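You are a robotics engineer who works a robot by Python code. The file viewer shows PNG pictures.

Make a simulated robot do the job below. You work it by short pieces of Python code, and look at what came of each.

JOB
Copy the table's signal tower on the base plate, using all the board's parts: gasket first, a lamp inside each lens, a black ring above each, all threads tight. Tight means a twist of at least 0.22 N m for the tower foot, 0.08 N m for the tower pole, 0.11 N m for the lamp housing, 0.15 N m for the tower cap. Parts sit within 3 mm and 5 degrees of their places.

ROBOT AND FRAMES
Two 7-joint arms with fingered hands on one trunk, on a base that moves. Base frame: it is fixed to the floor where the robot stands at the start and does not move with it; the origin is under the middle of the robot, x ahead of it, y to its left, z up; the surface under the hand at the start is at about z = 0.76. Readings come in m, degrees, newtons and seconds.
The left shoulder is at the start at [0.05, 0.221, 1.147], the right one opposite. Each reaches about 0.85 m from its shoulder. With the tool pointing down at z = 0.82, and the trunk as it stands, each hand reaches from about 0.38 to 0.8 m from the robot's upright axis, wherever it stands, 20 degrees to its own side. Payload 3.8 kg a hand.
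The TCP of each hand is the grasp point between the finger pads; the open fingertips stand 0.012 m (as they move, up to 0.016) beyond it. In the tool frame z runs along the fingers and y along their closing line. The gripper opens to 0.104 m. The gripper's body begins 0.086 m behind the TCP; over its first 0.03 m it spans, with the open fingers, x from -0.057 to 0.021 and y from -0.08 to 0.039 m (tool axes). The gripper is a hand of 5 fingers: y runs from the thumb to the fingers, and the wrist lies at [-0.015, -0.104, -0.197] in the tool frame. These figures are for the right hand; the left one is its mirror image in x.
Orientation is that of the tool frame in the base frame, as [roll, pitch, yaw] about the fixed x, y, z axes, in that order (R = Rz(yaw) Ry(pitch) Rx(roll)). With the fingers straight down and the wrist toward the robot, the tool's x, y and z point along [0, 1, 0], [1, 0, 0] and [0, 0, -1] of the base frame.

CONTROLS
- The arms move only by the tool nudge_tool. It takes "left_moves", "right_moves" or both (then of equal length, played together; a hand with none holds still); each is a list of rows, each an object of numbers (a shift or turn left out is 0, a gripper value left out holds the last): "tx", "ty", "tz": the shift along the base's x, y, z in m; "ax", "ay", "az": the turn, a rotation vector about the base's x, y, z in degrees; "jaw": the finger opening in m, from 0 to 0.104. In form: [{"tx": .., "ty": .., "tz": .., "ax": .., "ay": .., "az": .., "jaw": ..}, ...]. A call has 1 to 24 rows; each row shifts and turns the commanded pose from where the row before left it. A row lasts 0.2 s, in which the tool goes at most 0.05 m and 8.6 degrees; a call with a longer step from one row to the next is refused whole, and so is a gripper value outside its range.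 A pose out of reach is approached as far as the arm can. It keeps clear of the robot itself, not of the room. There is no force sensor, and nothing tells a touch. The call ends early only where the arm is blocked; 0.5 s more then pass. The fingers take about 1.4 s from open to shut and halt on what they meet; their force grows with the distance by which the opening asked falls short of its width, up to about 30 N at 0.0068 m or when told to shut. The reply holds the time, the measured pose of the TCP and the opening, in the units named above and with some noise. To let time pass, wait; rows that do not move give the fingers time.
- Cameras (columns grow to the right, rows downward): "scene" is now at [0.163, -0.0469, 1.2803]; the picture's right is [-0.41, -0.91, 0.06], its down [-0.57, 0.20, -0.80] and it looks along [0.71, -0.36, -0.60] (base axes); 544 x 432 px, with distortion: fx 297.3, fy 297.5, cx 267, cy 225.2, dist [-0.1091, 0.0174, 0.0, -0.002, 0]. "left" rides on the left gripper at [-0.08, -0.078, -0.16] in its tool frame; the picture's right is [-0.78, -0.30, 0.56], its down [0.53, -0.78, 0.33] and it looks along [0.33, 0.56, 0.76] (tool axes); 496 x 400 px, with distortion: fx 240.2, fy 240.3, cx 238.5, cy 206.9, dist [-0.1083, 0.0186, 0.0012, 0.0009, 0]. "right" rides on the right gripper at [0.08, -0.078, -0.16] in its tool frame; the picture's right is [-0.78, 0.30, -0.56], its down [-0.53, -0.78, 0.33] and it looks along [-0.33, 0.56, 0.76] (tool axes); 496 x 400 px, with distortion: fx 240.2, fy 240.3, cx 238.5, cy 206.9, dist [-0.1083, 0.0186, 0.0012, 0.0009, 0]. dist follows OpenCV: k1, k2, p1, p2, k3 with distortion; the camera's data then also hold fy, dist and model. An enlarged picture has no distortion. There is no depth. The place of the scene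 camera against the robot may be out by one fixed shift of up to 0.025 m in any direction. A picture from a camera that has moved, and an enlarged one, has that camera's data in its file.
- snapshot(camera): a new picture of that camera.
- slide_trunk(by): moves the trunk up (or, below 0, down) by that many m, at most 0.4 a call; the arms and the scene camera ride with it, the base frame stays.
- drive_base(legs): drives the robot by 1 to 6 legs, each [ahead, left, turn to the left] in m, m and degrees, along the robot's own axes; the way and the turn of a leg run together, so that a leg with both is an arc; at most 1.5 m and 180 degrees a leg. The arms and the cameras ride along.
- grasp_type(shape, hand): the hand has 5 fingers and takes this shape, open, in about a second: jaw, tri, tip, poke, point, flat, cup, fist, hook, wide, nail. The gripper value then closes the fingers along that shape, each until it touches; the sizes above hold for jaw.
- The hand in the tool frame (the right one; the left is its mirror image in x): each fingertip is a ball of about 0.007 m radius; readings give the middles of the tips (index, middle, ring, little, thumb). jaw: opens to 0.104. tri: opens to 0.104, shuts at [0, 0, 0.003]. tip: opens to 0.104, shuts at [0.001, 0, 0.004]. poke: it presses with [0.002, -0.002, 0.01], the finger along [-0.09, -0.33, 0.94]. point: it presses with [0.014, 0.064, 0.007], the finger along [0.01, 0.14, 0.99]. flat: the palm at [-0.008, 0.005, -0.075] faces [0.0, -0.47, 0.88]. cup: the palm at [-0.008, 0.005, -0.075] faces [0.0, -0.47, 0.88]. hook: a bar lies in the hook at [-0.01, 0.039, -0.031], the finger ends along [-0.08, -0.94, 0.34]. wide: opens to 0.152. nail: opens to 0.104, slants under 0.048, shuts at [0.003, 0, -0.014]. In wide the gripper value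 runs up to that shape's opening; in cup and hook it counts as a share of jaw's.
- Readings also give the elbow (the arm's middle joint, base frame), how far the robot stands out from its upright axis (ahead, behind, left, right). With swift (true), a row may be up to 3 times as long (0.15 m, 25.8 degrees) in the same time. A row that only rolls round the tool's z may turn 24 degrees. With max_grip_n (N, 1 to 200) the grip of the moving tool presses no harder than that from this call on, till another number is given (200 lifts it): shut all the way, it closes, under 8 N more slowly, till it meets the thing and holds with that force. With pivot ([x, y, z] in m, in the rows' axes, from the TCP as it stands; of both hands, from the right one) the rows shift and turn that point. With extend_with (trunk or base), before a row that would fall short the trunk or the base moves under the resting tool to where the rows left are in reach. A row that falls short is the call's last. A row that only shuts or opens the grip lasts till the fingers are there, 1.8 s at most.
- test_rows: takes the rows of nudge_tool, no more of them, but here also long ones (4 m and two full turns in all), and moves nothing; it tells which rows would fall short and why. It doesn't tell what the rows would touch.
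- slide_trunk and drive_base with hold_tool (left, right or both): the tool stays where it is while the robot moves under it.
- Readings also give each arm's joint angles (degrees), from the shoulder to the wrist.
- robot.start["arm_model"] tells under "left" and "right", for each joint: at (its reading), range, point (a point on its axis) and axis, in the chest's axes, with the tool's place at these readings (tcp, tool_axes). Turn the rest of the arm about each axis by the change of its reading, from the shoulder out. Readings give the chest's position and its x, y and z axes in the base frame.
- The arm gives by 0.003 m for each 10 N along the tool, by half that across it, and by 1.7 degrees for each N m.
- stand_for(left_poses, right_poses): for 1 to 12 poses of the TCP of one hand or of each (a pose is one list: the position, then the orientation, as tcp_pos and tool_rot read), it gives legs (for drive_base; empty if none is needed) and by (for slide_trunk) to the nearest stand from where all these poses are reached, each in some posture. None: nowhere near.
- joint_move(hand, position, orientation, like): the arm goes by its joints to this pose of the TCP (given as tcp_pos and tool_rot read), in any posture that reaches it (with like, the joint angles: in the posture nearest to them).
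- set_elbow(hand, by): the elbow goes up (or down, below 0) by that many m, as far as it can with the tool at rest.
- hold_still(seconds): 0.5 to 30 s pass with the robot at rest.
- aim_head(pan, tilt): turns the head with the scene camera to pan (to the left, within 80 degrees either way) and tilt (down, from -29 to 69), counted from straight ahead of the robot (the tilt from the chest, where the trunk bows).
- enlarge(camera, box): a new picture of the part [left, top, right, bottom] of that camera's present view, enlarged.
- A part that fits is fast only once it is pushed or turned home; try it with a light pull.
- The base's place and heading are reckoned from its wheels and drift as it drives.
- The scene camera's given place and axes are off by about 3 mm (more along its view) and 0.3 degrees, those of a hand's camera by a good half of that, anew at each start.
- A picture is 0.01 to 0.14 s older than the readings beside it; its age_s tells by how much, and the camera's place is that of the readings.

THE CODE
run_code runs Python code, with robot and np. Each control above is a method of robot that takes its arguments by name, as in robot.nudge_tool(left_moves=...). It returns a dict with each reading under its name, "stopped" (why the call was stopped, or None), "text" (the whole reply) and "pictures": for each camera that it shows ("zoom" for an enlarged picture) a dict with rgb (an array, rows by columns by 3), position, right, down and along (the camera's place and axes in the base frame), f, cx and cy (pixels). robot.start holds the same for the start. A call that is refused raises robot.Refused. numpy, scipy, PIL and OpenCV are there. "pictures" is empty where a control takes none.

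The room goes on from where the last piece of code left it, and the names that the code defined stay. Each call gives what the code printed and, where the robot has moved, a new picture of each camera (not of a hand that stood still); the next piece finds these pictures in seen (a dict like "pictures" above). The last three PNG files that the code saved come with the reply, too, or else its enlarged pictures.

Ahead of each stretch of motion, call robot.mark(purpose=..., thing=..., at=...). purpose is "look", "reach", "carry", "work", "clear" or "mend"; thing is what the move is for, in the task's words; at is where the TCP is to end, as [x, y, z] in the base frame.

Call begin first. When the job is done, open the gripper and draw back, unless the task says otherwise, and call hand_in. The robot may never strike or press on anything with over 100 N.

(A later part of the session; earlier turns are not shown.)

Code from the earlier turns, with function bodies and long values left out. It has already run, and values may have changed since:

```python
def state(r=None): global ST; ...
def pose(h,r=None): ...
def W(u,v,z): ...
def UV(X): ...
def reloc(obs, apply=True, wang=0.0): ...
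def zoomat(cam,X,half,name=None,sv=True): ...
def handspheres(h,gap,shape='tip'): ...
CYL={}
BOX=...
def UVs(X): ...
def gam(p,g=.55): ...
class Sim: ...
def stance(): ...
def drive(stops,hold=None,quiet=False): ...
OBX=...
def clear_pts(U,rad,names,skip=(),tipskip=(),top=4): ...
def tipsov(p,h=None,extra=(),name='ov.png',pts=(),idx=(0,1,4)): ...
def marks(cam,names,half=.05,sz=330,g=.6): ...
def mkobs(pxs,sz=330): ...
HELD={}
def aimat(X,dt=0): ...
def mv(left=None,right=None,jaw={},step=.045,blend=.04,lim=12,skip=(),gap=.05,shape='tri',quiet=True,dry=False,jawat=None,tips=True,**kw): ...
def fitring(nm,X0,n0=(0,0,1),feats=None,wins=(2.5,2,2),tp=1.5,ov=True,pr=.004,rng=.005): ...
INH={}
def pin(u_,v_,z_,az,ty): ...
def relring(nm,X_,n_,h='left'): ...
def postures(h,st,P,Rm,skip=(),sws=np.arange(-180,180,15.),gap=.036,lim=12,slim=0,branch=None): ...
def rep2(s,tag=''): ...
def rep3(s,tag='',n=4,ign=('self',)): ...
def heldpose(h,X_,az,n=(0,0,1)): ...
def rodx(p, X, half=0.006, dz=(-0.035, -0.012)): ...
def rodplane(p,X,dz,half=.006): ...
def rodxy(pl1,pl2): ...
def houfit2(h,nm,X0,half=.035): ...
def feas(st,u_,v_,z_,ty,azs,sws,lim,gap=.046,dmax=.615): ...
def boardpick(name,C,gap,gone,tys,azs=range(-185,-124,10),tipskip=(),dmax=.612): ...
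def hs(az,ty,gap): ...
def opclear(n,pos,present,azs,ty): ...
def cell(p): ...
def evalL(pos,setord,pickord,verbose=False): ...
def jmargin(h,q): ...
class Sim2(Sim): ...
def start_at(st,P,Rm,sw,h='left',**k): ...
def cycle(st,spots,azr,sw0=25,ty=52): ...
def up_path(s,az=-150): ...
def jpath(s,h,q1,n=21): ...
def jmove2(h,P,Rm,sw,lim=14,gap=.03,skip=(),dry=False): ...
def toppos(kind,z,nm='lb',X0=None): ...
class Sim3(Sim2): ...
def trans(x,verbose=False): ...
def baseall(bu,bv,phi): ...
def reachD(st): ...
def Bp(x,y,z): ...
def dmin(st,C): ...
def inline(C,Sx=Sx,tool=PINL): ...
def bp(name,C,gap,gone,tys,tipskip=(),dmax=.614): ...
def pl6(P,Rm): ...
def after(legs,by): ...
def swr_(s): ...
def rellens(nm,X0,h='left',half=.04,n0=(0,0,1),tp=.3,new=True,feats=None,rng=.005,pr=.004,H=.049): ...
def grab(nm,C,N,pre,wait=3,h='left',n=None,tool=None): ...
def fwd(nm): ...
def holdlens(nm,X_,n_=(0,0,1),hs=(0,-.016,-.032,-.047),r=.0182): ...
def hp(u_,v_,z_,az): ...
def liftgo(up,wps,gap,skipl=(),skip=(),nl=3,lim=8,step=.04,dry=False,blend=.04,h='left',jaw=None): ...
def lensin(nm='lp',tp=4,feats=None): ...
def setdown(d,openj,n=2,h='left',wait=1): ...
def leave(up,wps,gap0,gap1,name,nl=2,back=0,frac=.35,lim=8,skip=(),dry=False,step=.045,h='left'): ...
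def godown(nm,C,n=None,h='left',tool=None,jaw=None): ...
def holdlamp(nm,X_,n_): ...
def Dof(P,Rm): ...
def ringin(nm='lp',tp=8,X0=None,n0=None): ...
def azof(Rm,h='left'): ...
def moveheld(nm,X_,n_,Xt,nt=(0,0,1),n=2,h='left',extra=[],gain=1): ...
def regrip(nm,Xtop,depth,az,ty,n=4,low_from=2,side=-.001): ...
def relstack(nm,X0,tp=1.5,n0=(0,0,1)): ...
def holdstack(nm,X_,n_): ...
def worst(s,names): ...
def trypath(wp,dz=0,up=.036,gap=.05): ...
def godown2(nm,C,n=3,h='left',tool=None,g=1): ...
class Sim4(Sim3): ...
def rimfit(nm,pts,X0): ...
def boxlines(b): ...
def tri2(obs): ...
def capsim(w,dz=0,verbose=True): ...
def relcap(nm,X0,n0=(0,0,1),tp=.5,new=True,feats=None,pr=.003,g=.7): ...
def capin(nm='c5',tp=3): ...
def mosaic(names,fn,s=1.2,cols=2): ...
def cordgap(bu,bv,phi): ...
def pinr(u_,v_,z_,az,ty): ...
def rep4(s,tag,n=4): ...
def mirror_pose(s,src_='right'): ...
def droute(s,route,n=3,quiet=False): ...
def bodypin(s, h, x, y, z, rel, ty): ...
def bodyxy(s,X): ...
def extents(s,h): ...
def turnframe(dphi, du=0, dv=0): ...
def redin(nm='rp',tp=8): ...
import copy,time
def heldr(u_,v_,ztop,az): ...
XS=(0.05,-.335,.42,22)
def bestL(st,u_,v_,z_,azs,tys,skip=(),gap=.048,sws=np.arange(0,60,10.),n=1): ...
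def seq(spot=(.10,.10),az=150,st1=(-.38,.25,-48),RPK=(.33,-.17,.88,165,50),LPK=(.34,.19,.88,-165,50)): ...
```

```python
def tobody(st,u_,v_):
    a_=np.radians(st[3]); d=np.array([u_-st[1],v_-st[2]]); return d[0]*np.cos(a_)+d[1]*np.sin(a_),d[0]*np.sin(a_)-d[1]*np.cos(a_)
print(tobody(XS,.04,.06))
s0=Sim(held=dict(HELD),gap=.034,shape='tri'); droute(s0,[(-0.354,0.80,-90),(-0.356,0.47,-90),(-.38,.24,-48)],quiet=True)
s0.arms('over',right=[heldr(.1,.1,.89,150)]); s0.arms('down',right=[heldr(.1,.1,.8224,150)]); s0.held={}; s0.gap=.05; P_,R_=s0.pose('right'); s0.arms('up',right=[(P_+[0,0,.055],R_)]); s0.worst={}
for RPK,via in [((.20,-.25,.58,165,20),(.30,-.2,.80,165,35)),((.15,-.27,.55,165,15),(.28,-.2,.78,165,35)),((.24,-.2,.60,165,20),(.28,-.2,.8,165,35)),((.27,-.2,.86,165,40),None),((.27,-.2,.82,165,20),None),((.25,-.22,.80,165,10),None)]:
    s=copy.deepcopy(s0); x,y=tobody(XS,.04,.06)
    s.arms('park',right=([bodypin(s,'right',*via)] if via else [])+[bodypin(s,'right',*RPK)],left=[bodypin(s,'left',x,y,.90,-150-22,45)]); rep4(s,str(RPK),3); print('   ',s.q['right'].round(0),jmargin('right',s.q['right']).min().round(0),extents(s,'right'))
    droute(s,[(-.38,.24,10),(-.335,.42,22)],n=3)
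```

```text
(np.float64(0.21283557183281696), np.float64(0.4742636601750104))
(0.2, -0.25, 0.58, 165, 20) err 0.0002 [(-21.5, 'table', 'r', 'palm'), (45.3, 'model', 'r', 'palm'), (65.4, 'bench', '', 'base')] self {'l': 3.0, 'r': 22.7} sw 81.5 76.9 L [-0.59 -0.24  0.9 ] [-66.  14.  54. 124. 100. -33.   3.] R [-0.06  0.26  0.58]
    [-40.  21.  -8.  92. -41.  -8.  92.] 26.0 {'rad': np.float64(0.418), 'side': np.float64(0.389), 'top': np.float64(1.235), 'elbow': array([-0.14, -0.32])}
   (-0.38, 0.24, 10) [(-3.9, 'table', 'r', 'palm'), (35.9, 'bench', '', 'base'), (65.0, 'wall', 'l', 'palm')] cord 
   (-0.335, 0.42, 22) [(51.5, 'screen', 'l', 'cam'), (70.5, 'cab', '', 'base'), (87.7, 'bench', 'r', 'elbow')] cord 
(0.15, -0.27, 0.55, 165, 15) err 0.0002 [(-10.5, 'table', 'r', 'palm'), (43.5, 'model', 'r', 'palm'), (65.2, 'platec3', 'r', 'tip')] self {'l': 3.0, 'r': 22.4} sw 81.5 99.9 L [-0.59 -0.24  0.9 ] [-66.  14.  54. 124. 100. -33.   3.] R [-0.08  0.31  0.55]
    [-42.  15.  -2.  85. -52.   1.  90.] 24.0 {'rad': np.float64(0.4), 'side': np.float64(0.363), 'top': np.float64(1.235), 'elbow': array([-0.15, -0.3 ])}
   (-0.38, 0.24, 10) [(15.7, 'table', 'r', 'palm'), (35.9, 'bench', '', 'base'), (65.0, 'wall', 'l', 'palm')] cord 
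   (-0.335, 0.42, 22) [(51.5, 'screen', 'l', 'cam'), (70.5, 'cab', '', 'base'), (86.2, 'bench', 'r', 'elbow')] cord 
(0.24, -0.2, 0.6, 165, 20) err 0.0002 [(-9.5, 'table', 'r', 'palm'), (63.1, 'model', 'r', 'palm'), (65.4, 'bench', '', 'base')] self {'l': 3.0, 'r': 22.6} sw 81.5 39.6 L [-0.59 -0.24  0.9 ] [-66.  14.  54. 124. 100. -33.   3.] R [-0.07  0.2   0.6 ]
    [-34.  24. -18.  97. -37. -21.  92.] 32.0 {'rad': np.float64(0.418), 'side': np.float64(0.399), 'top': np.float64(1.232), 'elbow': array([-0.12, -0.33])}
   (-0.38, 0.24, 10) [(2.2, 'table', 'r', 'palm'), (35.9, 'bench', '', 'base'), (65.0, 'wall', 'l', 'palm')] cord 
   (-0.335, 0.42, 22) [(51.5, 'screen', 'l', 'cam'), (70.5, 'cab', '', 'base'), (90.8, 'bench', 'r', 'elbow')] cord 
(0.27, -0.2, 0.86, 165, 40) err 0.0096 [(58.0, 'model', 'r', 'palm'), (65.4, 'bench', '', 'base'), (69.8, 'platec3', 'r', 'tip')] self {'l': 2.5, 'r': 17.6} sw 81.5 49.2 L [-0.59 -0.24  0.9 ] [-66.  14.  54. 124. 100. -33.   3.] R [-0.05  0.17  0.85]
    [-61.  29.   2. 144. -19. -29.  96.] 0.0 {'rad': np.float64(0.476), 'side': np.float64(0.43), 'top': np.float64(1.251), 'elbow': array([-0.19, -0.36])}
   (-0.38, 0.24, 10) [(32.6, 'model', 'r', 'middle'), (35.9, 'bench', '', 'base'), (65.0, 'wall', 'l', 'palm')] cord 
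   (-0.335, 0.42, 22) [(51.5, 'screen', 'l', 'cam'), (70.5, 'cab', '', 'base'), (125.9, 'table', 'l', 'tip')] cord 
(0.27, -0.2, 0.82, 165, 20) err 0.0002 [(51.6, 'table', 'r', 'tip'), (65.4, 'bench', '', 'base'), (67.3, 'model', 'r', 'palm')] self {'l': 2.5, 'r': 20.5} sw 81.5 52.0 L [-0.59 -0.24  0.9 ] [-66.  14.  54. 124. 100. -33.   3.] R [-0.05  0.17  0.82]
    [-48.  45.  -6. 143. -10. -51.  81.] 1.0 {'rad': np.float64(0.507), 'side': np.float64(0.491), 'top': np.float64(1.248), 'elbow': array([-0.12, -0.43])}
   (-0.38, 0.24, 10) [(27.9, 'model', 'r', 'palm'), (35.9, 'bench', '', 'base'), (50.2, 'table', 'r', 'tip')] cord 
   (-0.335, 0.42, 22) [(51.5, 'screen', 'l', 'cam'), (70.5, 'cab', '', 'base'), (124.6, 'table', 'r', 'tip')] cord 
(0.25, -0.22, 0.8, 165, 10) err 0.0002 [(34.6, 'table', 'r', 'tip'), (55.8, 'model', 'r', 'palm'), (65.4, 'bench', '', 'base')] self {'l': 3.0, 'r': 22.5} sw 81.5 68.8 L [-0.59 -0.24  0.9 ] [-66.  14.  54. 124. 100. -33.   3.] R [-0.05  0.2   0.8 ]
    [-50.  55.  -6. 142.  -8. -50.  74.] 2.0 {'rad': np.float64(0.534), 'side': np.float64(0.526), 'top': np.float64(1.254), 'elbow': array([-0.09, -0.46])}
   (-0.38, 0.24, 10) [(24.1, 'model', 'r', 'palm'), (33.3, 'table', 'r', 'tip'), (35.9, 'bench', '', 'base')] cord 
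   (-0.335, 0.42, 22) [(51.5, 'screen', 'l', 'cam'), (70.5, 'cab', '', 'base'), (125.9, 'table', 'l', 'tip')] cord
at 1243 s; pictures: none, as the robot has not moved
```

```python
for st1 in [(-.39,.22,-48)]:
    s0=Sim(held=dict(HELD),gap=.034,shape='tri'); print(droute(s0,[(-0.354,0.80,-90),(-0.356,0.47,-90),st1],quiet=True))
    s0.arms('over',right=[heldr(.1,.1,.89,150)]); s0.arms('down',right=[heldr(.1,.1,.8224,150)]); s0.held={}; s0.gap=.05; P_,R_=s0.pose('right'); s0.arms('up',right=[(P_+[0,0,.055],R_)]); s0.worst={}
    for RPK in [(.32,-.16,.84,162,48),(.31,-.16,.83,170,50),(.31,-.18,.82,175,52),(.30,-.20,.82,180,52),(.30,-.14,.82,160,50)]:
        s=copy.deepcopy(s0)
        s.arms('park',right=[bodypin(s,'right',*RPK)]); rep4(s,str(RPK),2); print('   ',s.q['right'].round(0),jmargin('right',s.q['right']).min().round(0),extents(s,'right'))
        droute(s,[(-.40,.19,0)],n=3)
        s.arms('l',left=[bodypin(s,'left',.23,.42,.90,-170,45)]); rep4(s,'   left',2)
        droute(s,[(-.385,.25,20),(-.335,.42,22)],n=3)
```

```text
42.7
(0.32, -0.16, 0.84, 162, 48) err 0.0000 [(55.4, 'bench', '', 'base'), (66.9, 'table', 'r', 'tip')] self {'l': -35.1, 'r': 24.5} sw -8.1 28.4 L [-0.34 -0.14  0.57] [-24.  -7.   8.  85.  10. -16.  16.] R [-0.06  0.09  0.84]
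    [-46.  27.  -8. 136. -22. -29. 101.] 8.0 {'rad': np.float64(0.449), 'side': np.float64(0.417), 'top': np.float64(1.24), 'elbow': array([-0.15, -0.35])}
   (-0.4, 0.19, 0) [(36.9, 'bench', '', 'base'), (45.4, 'model', 'r', 'index'), (60.5, 'table', 'l', 'index')] cord 
   left err 0.0002 [(68.7, 'table', 'l', 'index'), (85.6, 'table', 'r', 'tip')] self {'l': 2.2, 'r': 30.6} sw 78.9 28.4 L [-0.17 -0.23  0.9 ] [-66.  11.  49. 132.  88. -31.  11.] R [-0.08  0.35  0.84]
   (-0.385, 0.25, 20) [(51.5, 'screen', 'l', 'cam'), (86.4, 'bench', 'r', 'elbow'), (90.4, 'table', 'r', 'tip')] cord 
   (-0.335, 0.42, 22) [(53.3, 'screen', 'l', 'cam'), (70.5, 'cab', '', 'base'), (87.9, 'bench', 'r', 'elbow')] cord 
(0.31, -0.16, 0.83, 170, 50) err 0.0000 [(55.4, 'bench', '', 'base'), (58.6, 'table', 'r', 'tip')] self {'l': -35.1, 'r': -0.9} sw -8.1 2.1 L [-0.34 -0.14  0.57] [-24.  -7.   8.  85.  10. -16.  16.] R [-0.06  0.1   0.83]
    [-50.  14. -10. 134. -37. -26. 108.] 10.0 {'rad': np.float64(0.407), 'side': np.float64(0.354), 'top': np.float64(1.24), 'elbow': array([-0.18, -0.29])}
   (-0.4, 0.19, 0) [(36.9, 'bench', '', 'base'), (57.4, 'model', 'r', 'index'), (57.7, 'table', 'r', 'tip')] cord 
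   left err 0.0002 [(68.7, 'table', 'l', 'index'), (87.9, 'table', 'r', 'tip')] self {'l': 2.2, 'r': -0.9} sw 78.9 2.1 L [-0.17 -0.23  0.9 ] [-66.  11.  49. 132.  88. -31.  11.] R [-0.09  0.35  0.83]
   (-0.385, 0.25, 20) [(51.5, 'screen', 'l', 'cam'), (84.0, 'bench', 'r', 'elbow'), (93.7, 'table', 'r', 'tip')] cord 
   (-0.335, 0.42, 22) [(53.3, 'screen', 'l', 'cam'), (70.5, 'cab', '', 'base'), (85.3, 'bench', 'r', 'elbow')] cord 
(0.31, -0.18, 0.82, 175, 52) err 0.0000 [(47.4, 'table', 'r', 'tip'), (55.4, 'bench', '', 'base')] self {'l': -35.1, 'r': -0.7} sw -8.1 -3.9 L [-0.34 -0.14  0.57] [-24.  -7.   8.  85.  10. -16.  16.] R [-0.05  0.11  0.82]
    [-51.   8.  -7. 131. -43. -22. 113.] 13.0 {'rad': np.float64(0.403), 'side': np.float64(0.323), 'top': np.float64(1.24), 'elbow': array([-0.19, -0.26])}
   (-0.4, 0.19, 0) [(36.9, 'bench', '', 'base'), (45.7, 'table', 'r', 'tip'), (48.8, 'model', 'r', 'index')] cord 
   left err 0.0002 [(68.7, 'table', 'l', 'index'), (83.7, 'table', 'r', 'tip')] self {'l': 2.2, 'r': -0.7} sw 78.9 -3.9 L [-0.17 -0.23  0.9 ] [-66.  11.  49. 132.  88. -31.  11.] R [-0.09  0.37  0.82]
   (-0.385, 0.25, 20) [(51.5, 'screen', 'l', 'cam'), (85.8, 'bench', 'r', 'elbow'), (91.1, 'table', 'r', 'tip')] cord 
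   (-0.335, 0.42, 22) [(53.3, 'screen', 'l', 'cam'), (70.5, 'cab', '', 'base'), (87.3, 'bench', 'r', 'elbow')] cord 
(0.3, -0.2, 0.82, 180, 52) err 0.0000 [(45.8, 'table', 'r', 'tip'), (55.4, 'bench', '', 'base')] self {'l': -35.1, 'r': -2.8} sw -8.1 -9.2 L [-0.34 -0.14  0.57] [-24.  -7.   8.  85.  10. -16.  16.] R [-0.04  0.13  0.82]
    [-54.   3.  -4. 132. -48. -20. 117.] 12.0 {'rad': np.float64(0.404), 'side': np.float64(0.299), 'top': np.float64(1.242), 'elbow': array([-0.2 , -0.23])}
   (-0.4, 0.19, 0) [(36.9, 'bench', '', 'base'), (45.3, 'table', 'r', 'tip'), (46.0, 'model', 'r', 'index')] cord 
   left err 0.0002 [(68.7, 'table', 'l', 'index'), (92.9, 'wall', 'l', 'palm')] self {'l': 2.2, 'r': -2.8} sw 78.9 -9.2 L [-0.17 -0.23  0.9 ] [-66.  11.  49. 132.  88. -31.  11.] R [-0.1   0.39  0.82]
   (-0.385, 0.25, 20) [(51.5, 'screen', 'l', 'cam'), (96.9, 'bench', 'r', 'elbow'), (102.6, 'table', 'r', 'tip')] cord 
   (-0.335, 0.42, 22) [(53.3, 'screen', 'l', 'cam'), (70.5, 'cab', '', 'base'), (97.0, 'bench', 'r', 'elbow')] cord 
(0.3, -0.14, 0.82, 160, 50) err 0.0000 [(52.5, 'table', 'r', 'tip'), (55.4, 'bench', '', 'base')] self {'l': -35.1, 'r': 9.2} sw -8.1 17.7 L [-0.34 -0.14  0.57] [-24.  -7.   8.  85.  10. -16.  16.] R [-0.08  0.09  0.82]
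    [-49.  23. -10. 132. -30. -22. 105.] 12.0 {'rad': np.float64(0.437), 'side': np.float64(0.396), 'top': np.float64(1.241), 'elbow': array([-0.17, -0.33])}
   (-0.4, 0.19, 0) [(36.9, 'bench', '', 'base'), (55.4, 'table', 'r', 'tip'), (60.5, 'table', 'l', 'index')] cord 
   left err 0.0002 [(68.7, 'table', 'l', 'index'), (85.9, 'table', 'r', 'tip')] self {'l': 2.2, 'r': 9.2} sw 78.9 17.7 L [-0.17 -0.23  0.9 ] [-66.  11.  49. 132.  88. -31.  11.] R [-0.1   0.33  0.82]
   (-0.385, 0.25, 20) [(51.5, 'screen', 'l', 'cam'), (87.8, 'bench', 'r', 'elbow'), (91.1, 'table', 'r', 'tip')] cord 
   (-0.335, 0.42, 22) [(53.3, 'screen', 'l', 'cam'), (70.5, 'cab', '', 'base'), (89.0, 'bench', 'r', 'elbow')] cord
at 1243 s; pictures: none, as the robot has not moved
```

```python
r=drive([(-0.354,0.47,-90)])
X5,n5=redin()
aimat(W(.15,.13,.85))
marks('scene',['tcorner','rodtip','boss','model'],half=.06)
```

```text
stance [  0.079  -0.359   0.485 -90.258] t 1248.3 None
axisfit [-0.2193  0.0816  0.8865] tilt(u,v) deg [0.8 1.9] n 135 mad px 0.17
centre in tool [ 18.7  -1.8 -12. ] axis [ 0.785 -0.013 -0.619] | nominal pinch: up -24.2 side -0.6 along 0.3 | tips up [-18.5 -23.1] side [-7.6  1.1] gap 0.0304 t 1248.3
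  ty in hand 51.8 world tilt 2.1
pan -57 tilt 43
at 1250 s; pictures: scene, right, left, ov.png, a.png
```

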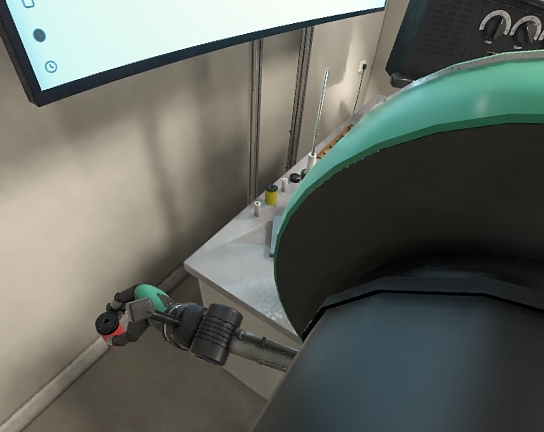

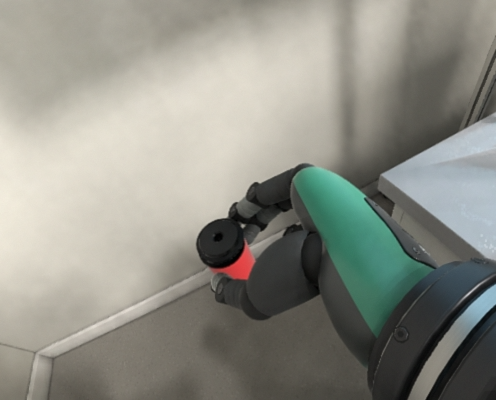

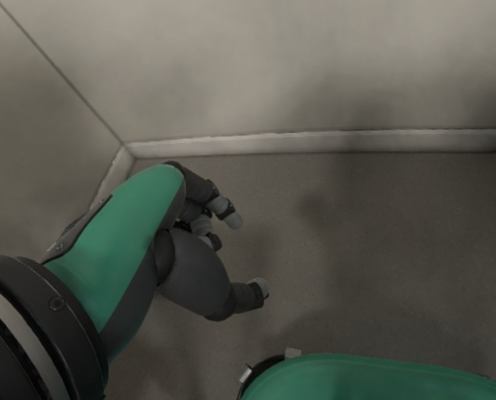

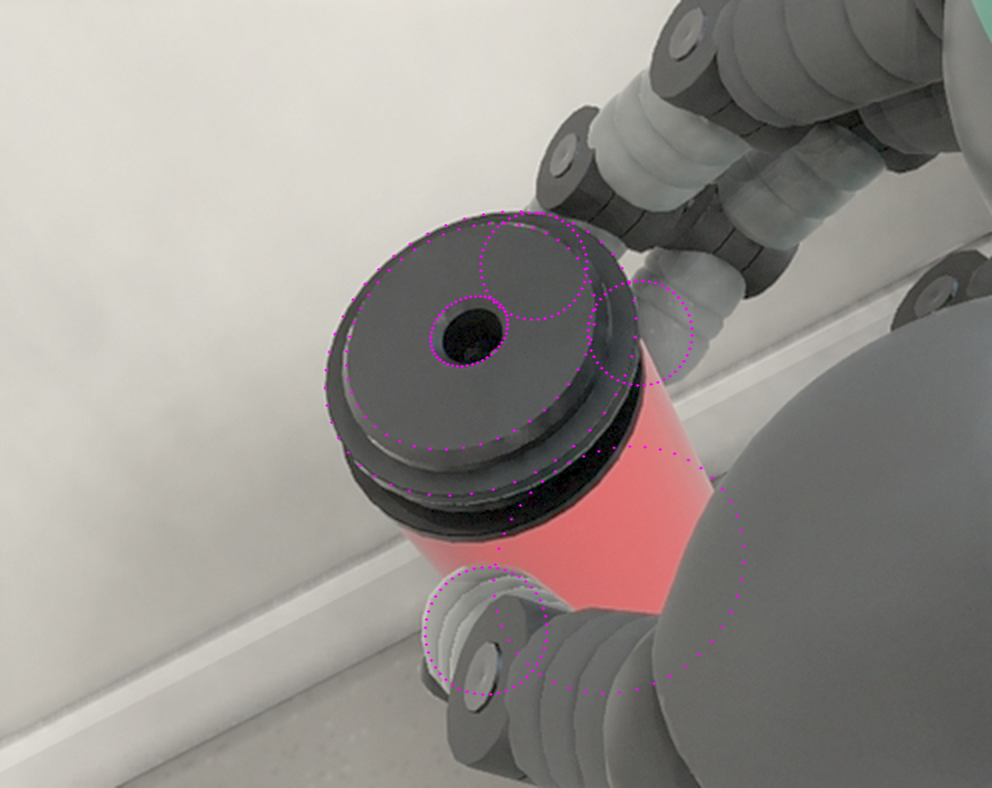

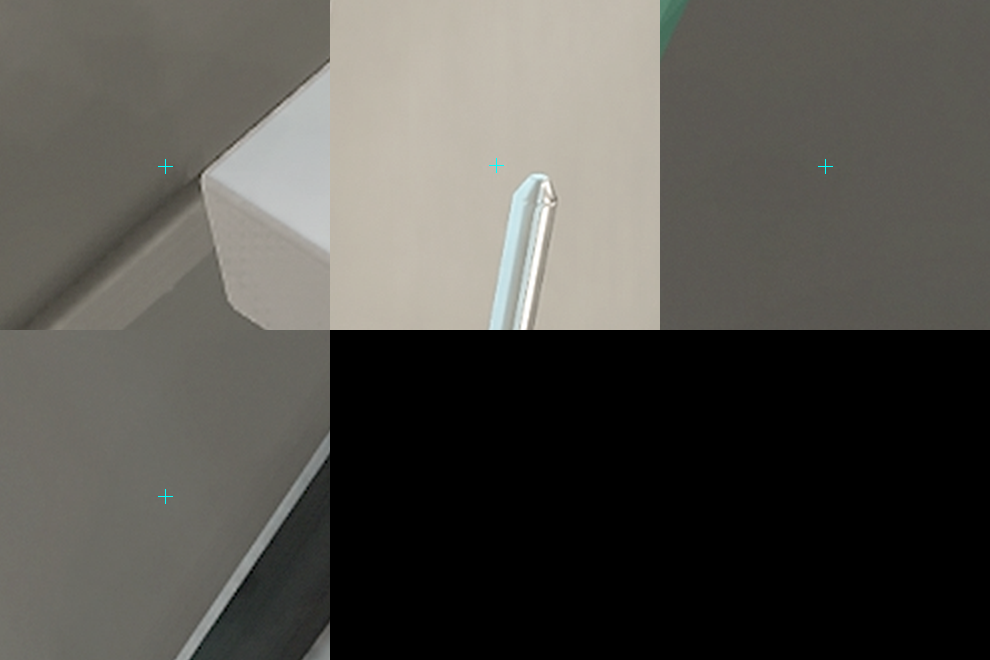

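```python
reloc(mkobs([(204,176),(539,177)]),wang=2.0); print(stance())
s=Sim(held=HELD,gap=.034,shape='tri'); m=droute(s,[(-0.39,0.22,-48)],n=4)
if m>25:
    state(robot.aim_head(pan=-28,tilt=45))
    r=drive([(-0.39,0.22,-48)])
    X5,n5=redin()
    marks('scene',['tcorner','rodtip','boss','model'],half=.06)
```

```text
base uv [-0.3592  0.485 ] -> [-0.3599  0.4801] dang -0.11 res mm [0.1 0.5]
(0.07900000000000001, np.float64(-0.35991345232986416), np.float64(0.48012461087345293), np.float64(-90.36776149397187))
   (-0.39, 0.22, -48) [(39.8, 'bench', 'l', 'elbow'), (55.4, 'bench', '', 'base'), (58.8, 'table', 'r', 'held'), (86.5, 'cab', '', 'base')] cord 
stance [  0.079  -0.39    0.215 -48.068] t 1253.8 None
axisfit [-0.0162  0.0128  0.8865] tilt(u,v) deg [-0.5  2.1] n 127 mad px 0.13
centre in tool [ 18.7  -1.7 -12. ] axis [ 0.782 -0.011 -0.623] | nominal pinch: up -24.3 side -0.5 along 0.2 | tips up [-18.6 -23.3] side [-7.6  1.2] gap 0.0304 t 1253.8
  ty in hand 51.5 world tilt 2.2
at 1254 s; pictures: scene, right, left, ov.png, a.png
```

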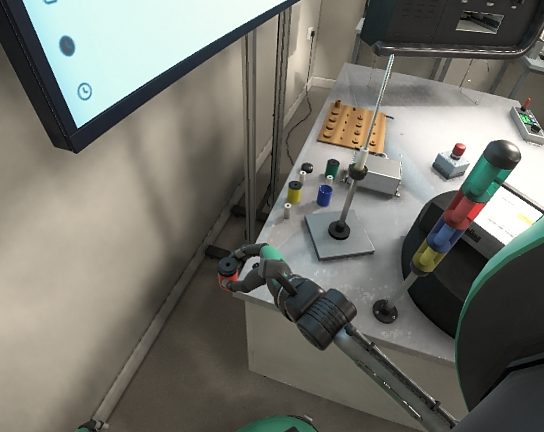

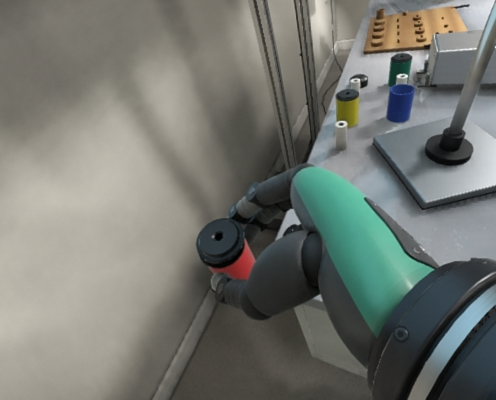

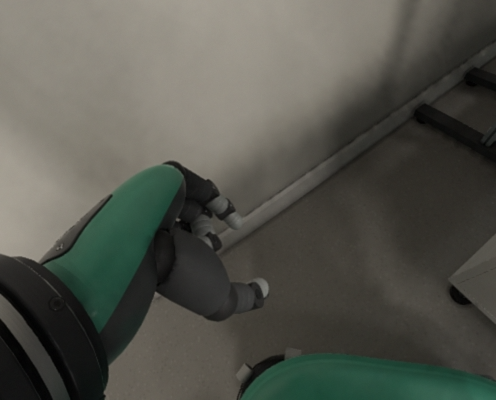

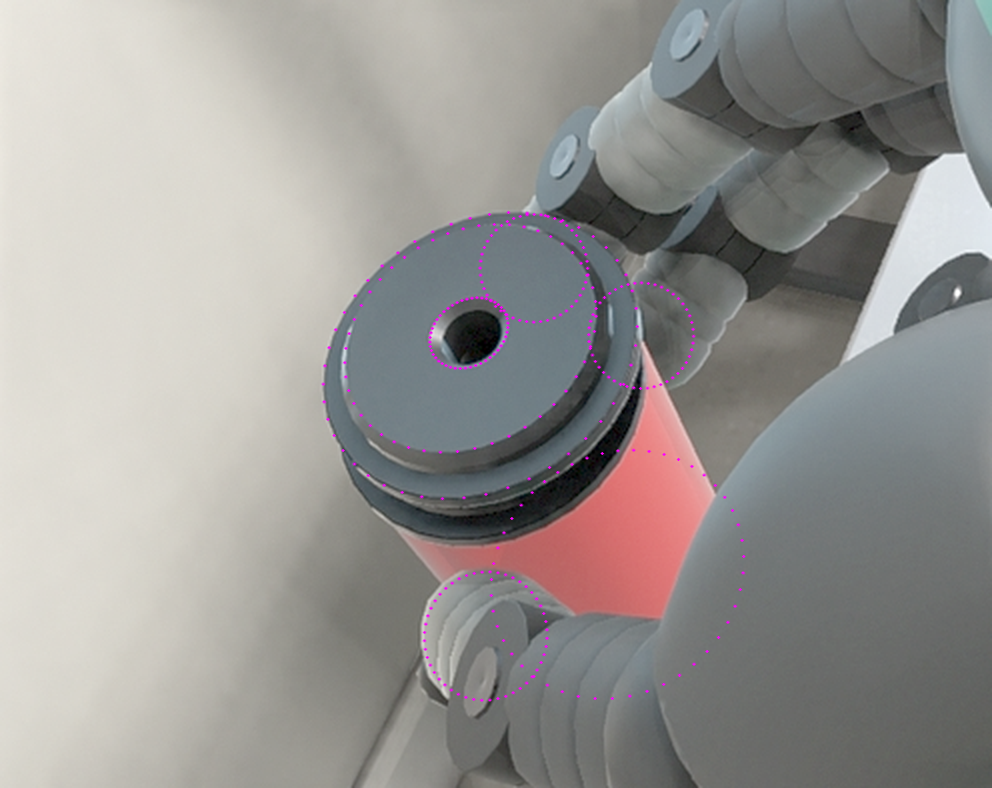

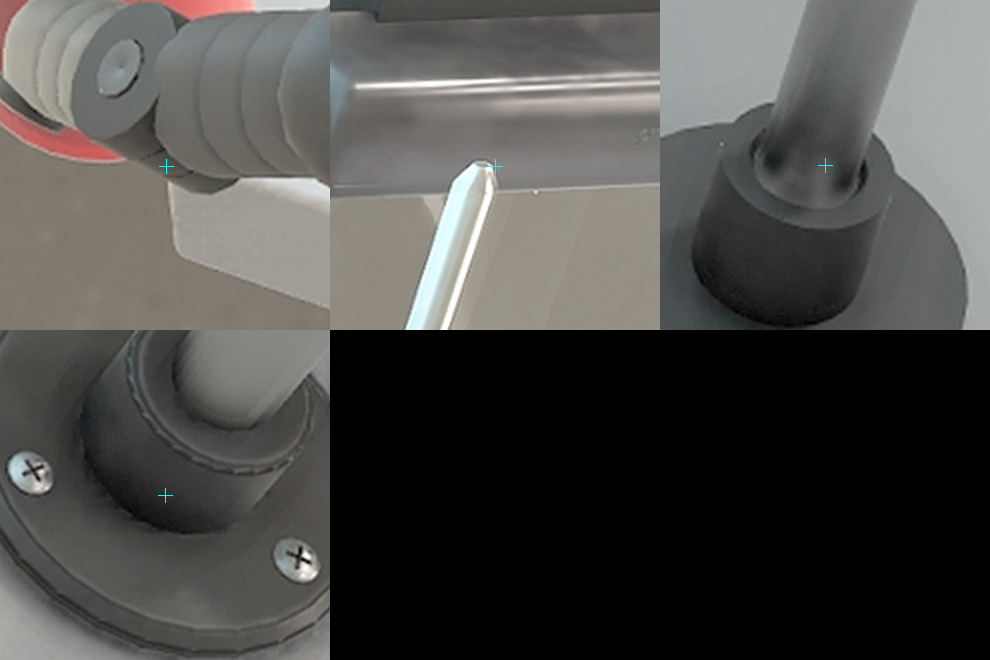

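```python
reloc(mkobs([(483,165),(808,163)]),wang=3.0); print(stance())
picks={'Y':(0.322,0.0465,.7995,-180,55,.048),'a':(0.2496,0.048,.795,-170,55,.028),'B':(0.341,0.1265,.7995,-160,55,.048),'b':(0.391,0.0495,.795,-200,55,.028),'r3B':(0.341,0.1265,.811,-165,45,.046)}
for spot in [(.10,.10),(.08,.07),(.06,.12),(.10,.06),(.08,.11)]:
    CYL['red']=(spot[0],spot[1],.0185,.76,.8225); out={}
    for k,(u_,v_,z_,az,ty,gap) in picks.items():
        Pp,Rp=pin(u_,v_,z_,az,ty); Pn,r2,n2=handspheres('left',gap,'tip'); X=UVs(Pp+Pn@Rp.T); oth=tuple(x for x in list(CYL)+list(BOX)+list(OBX) if x!='red'); out[k]=clear_pts(X,r2,n2,skip=oth,top=1)[0]
    print(spot,out)
CYL.pop('red')
for az in (-180,-170,-160,-150):
    for ty in (40,45,50,55): print(az,ty,bestL(XS,.341,.1265,.811,[az],[ty],skip=('blue',),gap=.04))
```

```text
base uv [-0.39    0.2148] -> [-0.3895  0.2167] dang 0.0 res mm [0.4 0.4]
(0.07900000000000001, np.float64(-0.3895221774869505), np.float64(0.2167412156812616), np.float64(-48.066760940896785))
(0.1, 0.1) {'Y': (42.1, 'red', 'wrist'), 'a': (44.8, 'red', 'wrist'), 'B': (46.8, 'red', 'wrist'), 'b': (64.6, 'red', 'wrist'), 'r3B': (80.8, 'red', 'wrist')}
(0.08, 0.07) {'Y': (37.3, 'red', 'wrist'), 'a': (25.6, 'red', 'wrist'), 'B': (49.6, 'red', 'wrist'), 'b': (85.9, 'red', 'wrist'), 'r3B': (88.7, 'red', 'wrist')}
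(0.06, 0.12) {'Y': (64.6, 'red', 'wrist'), 'a': (67.2, 'red', 'wrist'), 'B': (76.2, 'red', 'wrist'), 'b': (95.9, 'red', 'wrist'), 'r3B': (104.6, 'red', 'wrist')}
(0.1, 0.06) {'Y': (29.0, 'red', 'wrist'), 'a': (14.4, 'red', 'wrist'), 'B': (39.1, 'red', 'wrist'), 'b': (74.5, 'red', 'wrist'), 'r3B': (80.0, 'red', 'wrist')}
(0.08, 0.11) {'Y': (51.6, 'red', 'wrist'), 'a': (56.0, 'red', 'wrist'), 'B': (60.2, 'red', 'wrist'), 'b': (79.3, 'red', 'wrist'), 'r3B': (91.9, 'red', 'wrist')}
-180 40 [(64.4, -180, 40, 10.0, (27.9, 'housing', 'wr'), (-8.5, 'tl1', 'cam'), 34, 68, [8.0, 11.0, 31.0, 94.0, 4.0, -49.0, 60.0])]
-180 45 [(72.9, -180, 45, 0.0, (35.8, 'housing', 'wr'), (-7.9, 'housing', 'cam'), 27, 33, [10.0, 4.0, 37.0, 94.0, 4.0, -45.0, 54.0])]
-180 50 [(76.3, -180, 50, 0.0, (45.4, 'housing', 'wr'), (-8.7, 'housing', 'cam'), 26, 27, [9.0, 3.0, 38.0, 94.0, 6.0, -39.0, 56.0])]
-180 55 [(81.3, -180, 55, 10.0, (56.3, 'housing', 'wr'), (-3.7, 'housing', 'cam'), 31, 51, [3.0, 8.0, 32.0, 93.0, 5.0, -33.0, 70.0])]
-170 40 [(79.1, -170, 40, 0.0, (49.1, 'housing', 'wr'), (-5.9, 'yellow', 'little'), 30, 51, [14.0, 7.0, 41.0, 91.0, 17.0, -52.0, 33.0])]
-170 45 [(77.0, -170, 45, 0.0, (56.7, 'housing', 'wr'), (-8.0, 'yellow', 'little'), 29, 45, [12.0, 6.0, 42.0, 91.0, 20.0, -47.0, 35.0])]
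-170 50 [(76.1, -170, 50, 0.0, (65.6, 'housing', 'wr'), (-8.9, 'yellow', 'little'), 28, 40, [11.0, 5.0, 42.0, 91.0, 24.0, -43.0, 35.0])]
-170 55 [(77.8, -170, 55, 0.0, (75.6, 'housing', 'wr'), (-7.2, 'yellow', 'ring'), 27, 35, [10.0, 4.0, 43.0, 90.0, 30.0, -38.0, 33.0])]
-160 40 [(79.1, -160, 40, 0.0, (70.7, 'housing', 'wr'), (-5.9, 'yellow', 'little'), 33, 67, [16.0, 10.0, 44.0, 86.0, 29.0, -56.0, 18.0])]
-160 45 [(73.7, -160, 45, 0.0, (78.2, 'housing', 'wr'), (-11.3, 'yellow', 'little'), 32, 62, [14.0, 9.0, 45.0, 86.0, 33.0, -52.0, 18.0])]
-160 50 [(72.3, -160, 50, 0.0, (86.7, 'housing', 'wr'), (-12.7, 'yellow', 'little'), 31, 58, [13.0, 8.0, 46.0, 85.0, 38.0, -49.0, 18.0])]
-160 55 [(66.6, -160, 55, 0.0, (90.5, 'lampa', 'wr'), (-18.4, 'yellow', 'little'), 30, 54, [12.0, 7.0, 47.0, 84.0, 44.0, -46.0, 16.0])]
-150 40 [(80.1, -150, 40, 0.0, (91.9, 'housing', 'wr'), (-4.9, 'yellow', 'little'), 37, 88, [19.0, 14.0, 45.0, 80.0, 38.0, -61.0, 5.0])]
-150 45 [(77.4, -150, 45, 0.0, (99.5, 'housing', 'wr'), (-7.6, 'yellow', 'little'), 36, 84, [18.0, 13.0, 47.0, 79.0, 42.0, -59.0, 5.0])]
-150 50 [(72.3, -150, 50, 0.0, (91.5, 'lampa', 'wr'), (-12.7, 'yellow', 'little'), 36, 81, [17.0, 13.0, 48.0, 78.0, 47.0, -56.0, 5.0])]
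-150 55 [(68.4, -150, 55, 0.0, (83.4, 'lampa', 'wr'), (-16.6, 'yellow', 'little'), 35, 79, [16.0, 12.0, 49.0, 77.0, 53.0, -54.0, 3.0])]
at 1254 s; pictures: none, as the robot has not moved
```

```python
SPOT=(.08,.11)
robot.mark(purpose='carry',thing='red lens with two black rings',at=[float(x) for x in W(*SPOT,.797)])
r=mv(right=[heldr(.07,.10,.872,146),heldr(*SPOT,.834,148)],gap=.034,shape='tri',lim=5,step=.035,blend=.025)
X5,n5=redin(); print(UV(X5))
zoomat('scene',X5-np.array([0,0,.04]),.06,'sz')
```

```text
rows 8 clear [(8.9, 'table', 'r', 'held'), (43.7, 'platec3', 'r', 'middle'), (51.7, 'plate3', 'r', 'middle')] err 0.0000 
   right [0.0813 0.1137 0.807 ] q [-31.8, 10.7, -3.7, 120.3, -43.1, -41.4, 126.5] swivel (13.4, 0.252) [(108.7, 'model', 'wr'), (127.5, 'table', 'wr')]
axisfit [0.0825 0.1121 0.8323] tilt(u,v) deg [-0.2  0.4] n 143 mad px 0.15
centre in tool [ 18.6  -1.7 -11.8] axis [ 0.779 -0.014 -0.627] | nominal pinch: up -24.1 side -0.3 along 0.2 | tips up [-18.5 -23. ] side [-7.4  1.4] gap 0.0304 t 1256.4
  ty in hand 51.2 world tilt 0.5
[0.0825 0.1121 0.8323]
at 1256 s; pictures: scene, right, ov.png, sz.png
```

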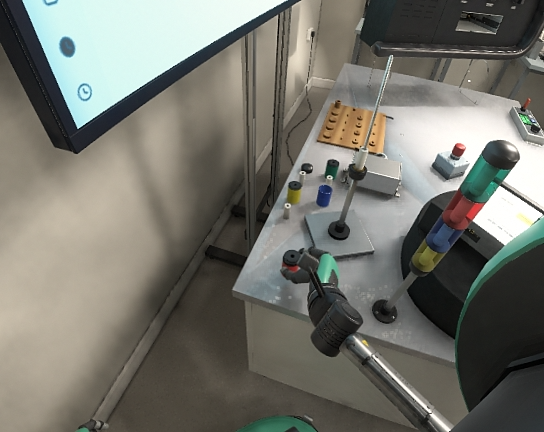

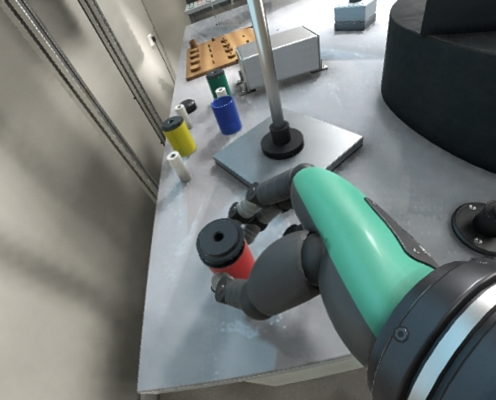

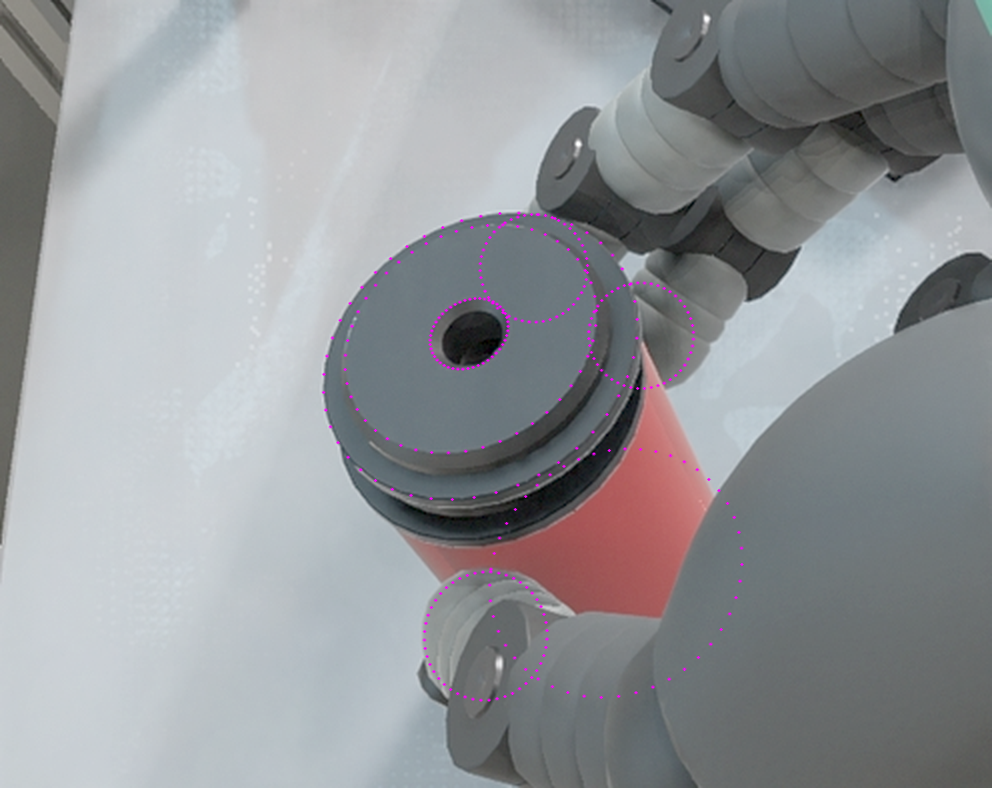

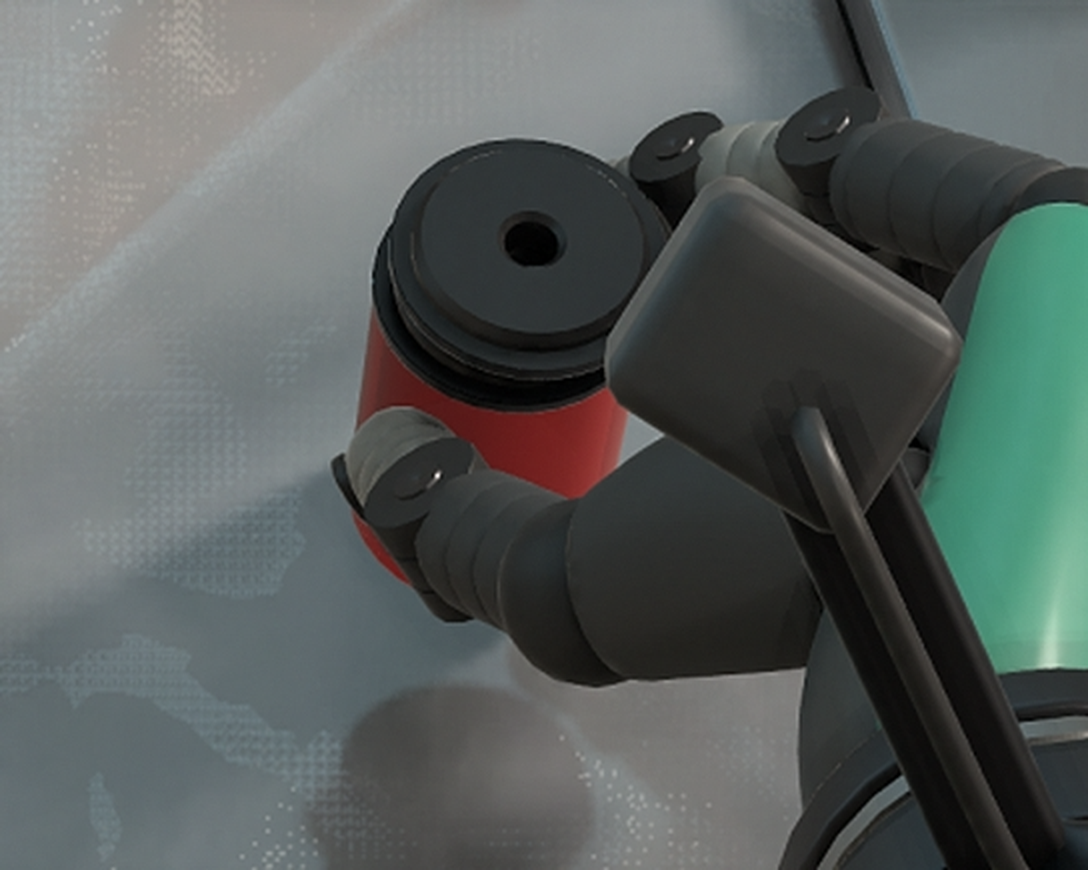

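```python
r=setdown([0,0,-.0105],.050,n=2,h='right',wait=2)
zoomat('right',X5-np.array([0,0,.022]),.05,'rp',sv=False); X6,n6=fitring('rp',X5-[0,0,.0095],ov=False,tp=3); relring('rp',X6,n6,h='right')
tipsov(gam('rp'),extra=[(X6,.01454,n6),(X6-n6*.003,.01836,n6),(X6,.00452,n6),(X6-n6*.0624,.0182,n6)],idx=(0,1,4))
```

```text
1258.7 gap 0.0502 [0.0815 0.1142 0.7989] None
axisfit [0.082  0.1109 0.8245] tilt(u,v) deg [0.2 0. ] n 144 mad px 0.12
centre in tool [ 19.6  -1.6 -11.5] axis [ 0.787 -0.01  -0.617] | nominal pinch: up -24.7 side 0.3 along 0.1 | tips up [-18.3 -23.6] side [-5.3  1.3] gap 0.0502 t 1258.7
at 1259 s; pictures: scene, right, ov.png
```

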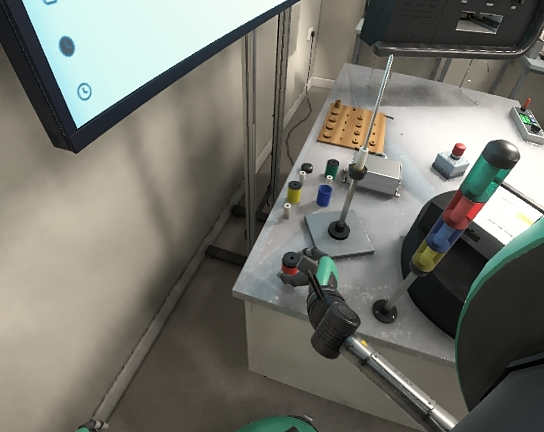

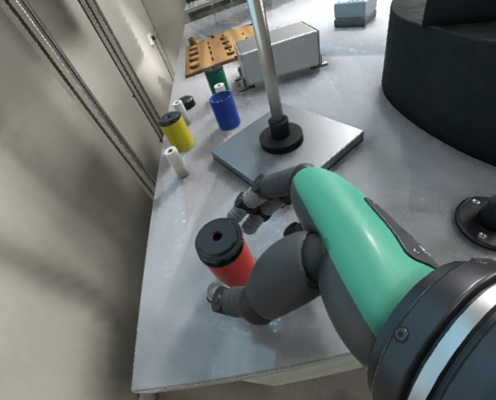

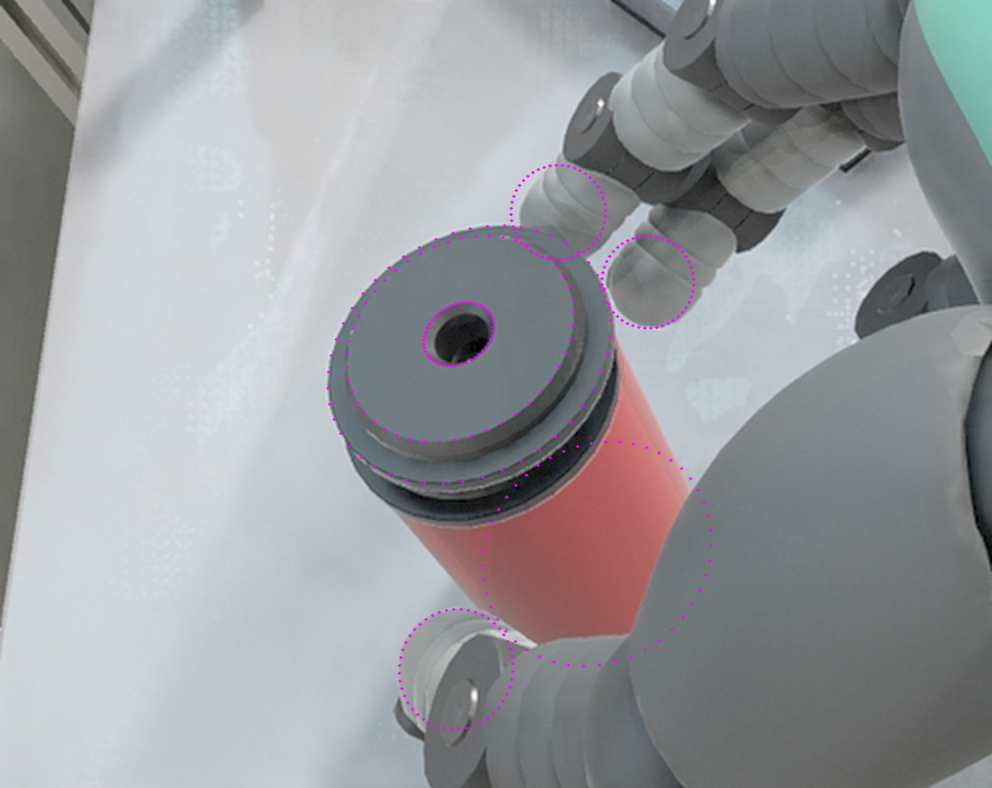

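```python
U=UV(X6); CYL['red']=(U[0],U[1],.0185,.76,.8245)
s=Sim(); RPK=bodypin(s,'right',.32,-.16,.845,163,48)
robot.mark(purpose='clear',thing='red lens',at=[float(x) for x in RPK[0]])
P_,R_=pose('right'); f=R_[:,2].copy(); f[2]=0; f/=np.linalg.norm(f)
r=mv(right=[(P_-f*.045+[0,0,.025],R_),RPK],gap=.05,shape='tri',lim=3,step=.03,blend=.02)
s=Sim(gap=.05,shape='tri'); m=droute(s,[(-.40,.19,0)],n=4); print(extents(s,'right'))
```

```text
rows 10 clear [(8.5, 'red', 'r', 'tip'), (27.1, 'table', 'r', 'tip'), (38.8, 'platec3', 'r', 'middle')] err 0.0000 
   right [-0.0559  0.0873  0.8458] q [-43.1, 36.7, -13.7, 136.2, -32.3, -35.9, 117.7] swivel (35.3, 0.274) [(138.9, 'model', 'wr'), (175.7, 'turn', 'wr')]
   (-0.4, 0.19, 0) [(38.5, 'bench', '', 'base'), (47.5, 'model', 'r', 'index'), (59.8, 'table', 'l', 'index'), (66.1, 'table', 'r', 'tip')] cord 
{'rad': np.float64(0.476), 'side': np.float64(0.456), 'top': np.float64(1.242), 'elbow': array([-0.13, -0.39])}
at 1261 s; pictures: scene, right
```

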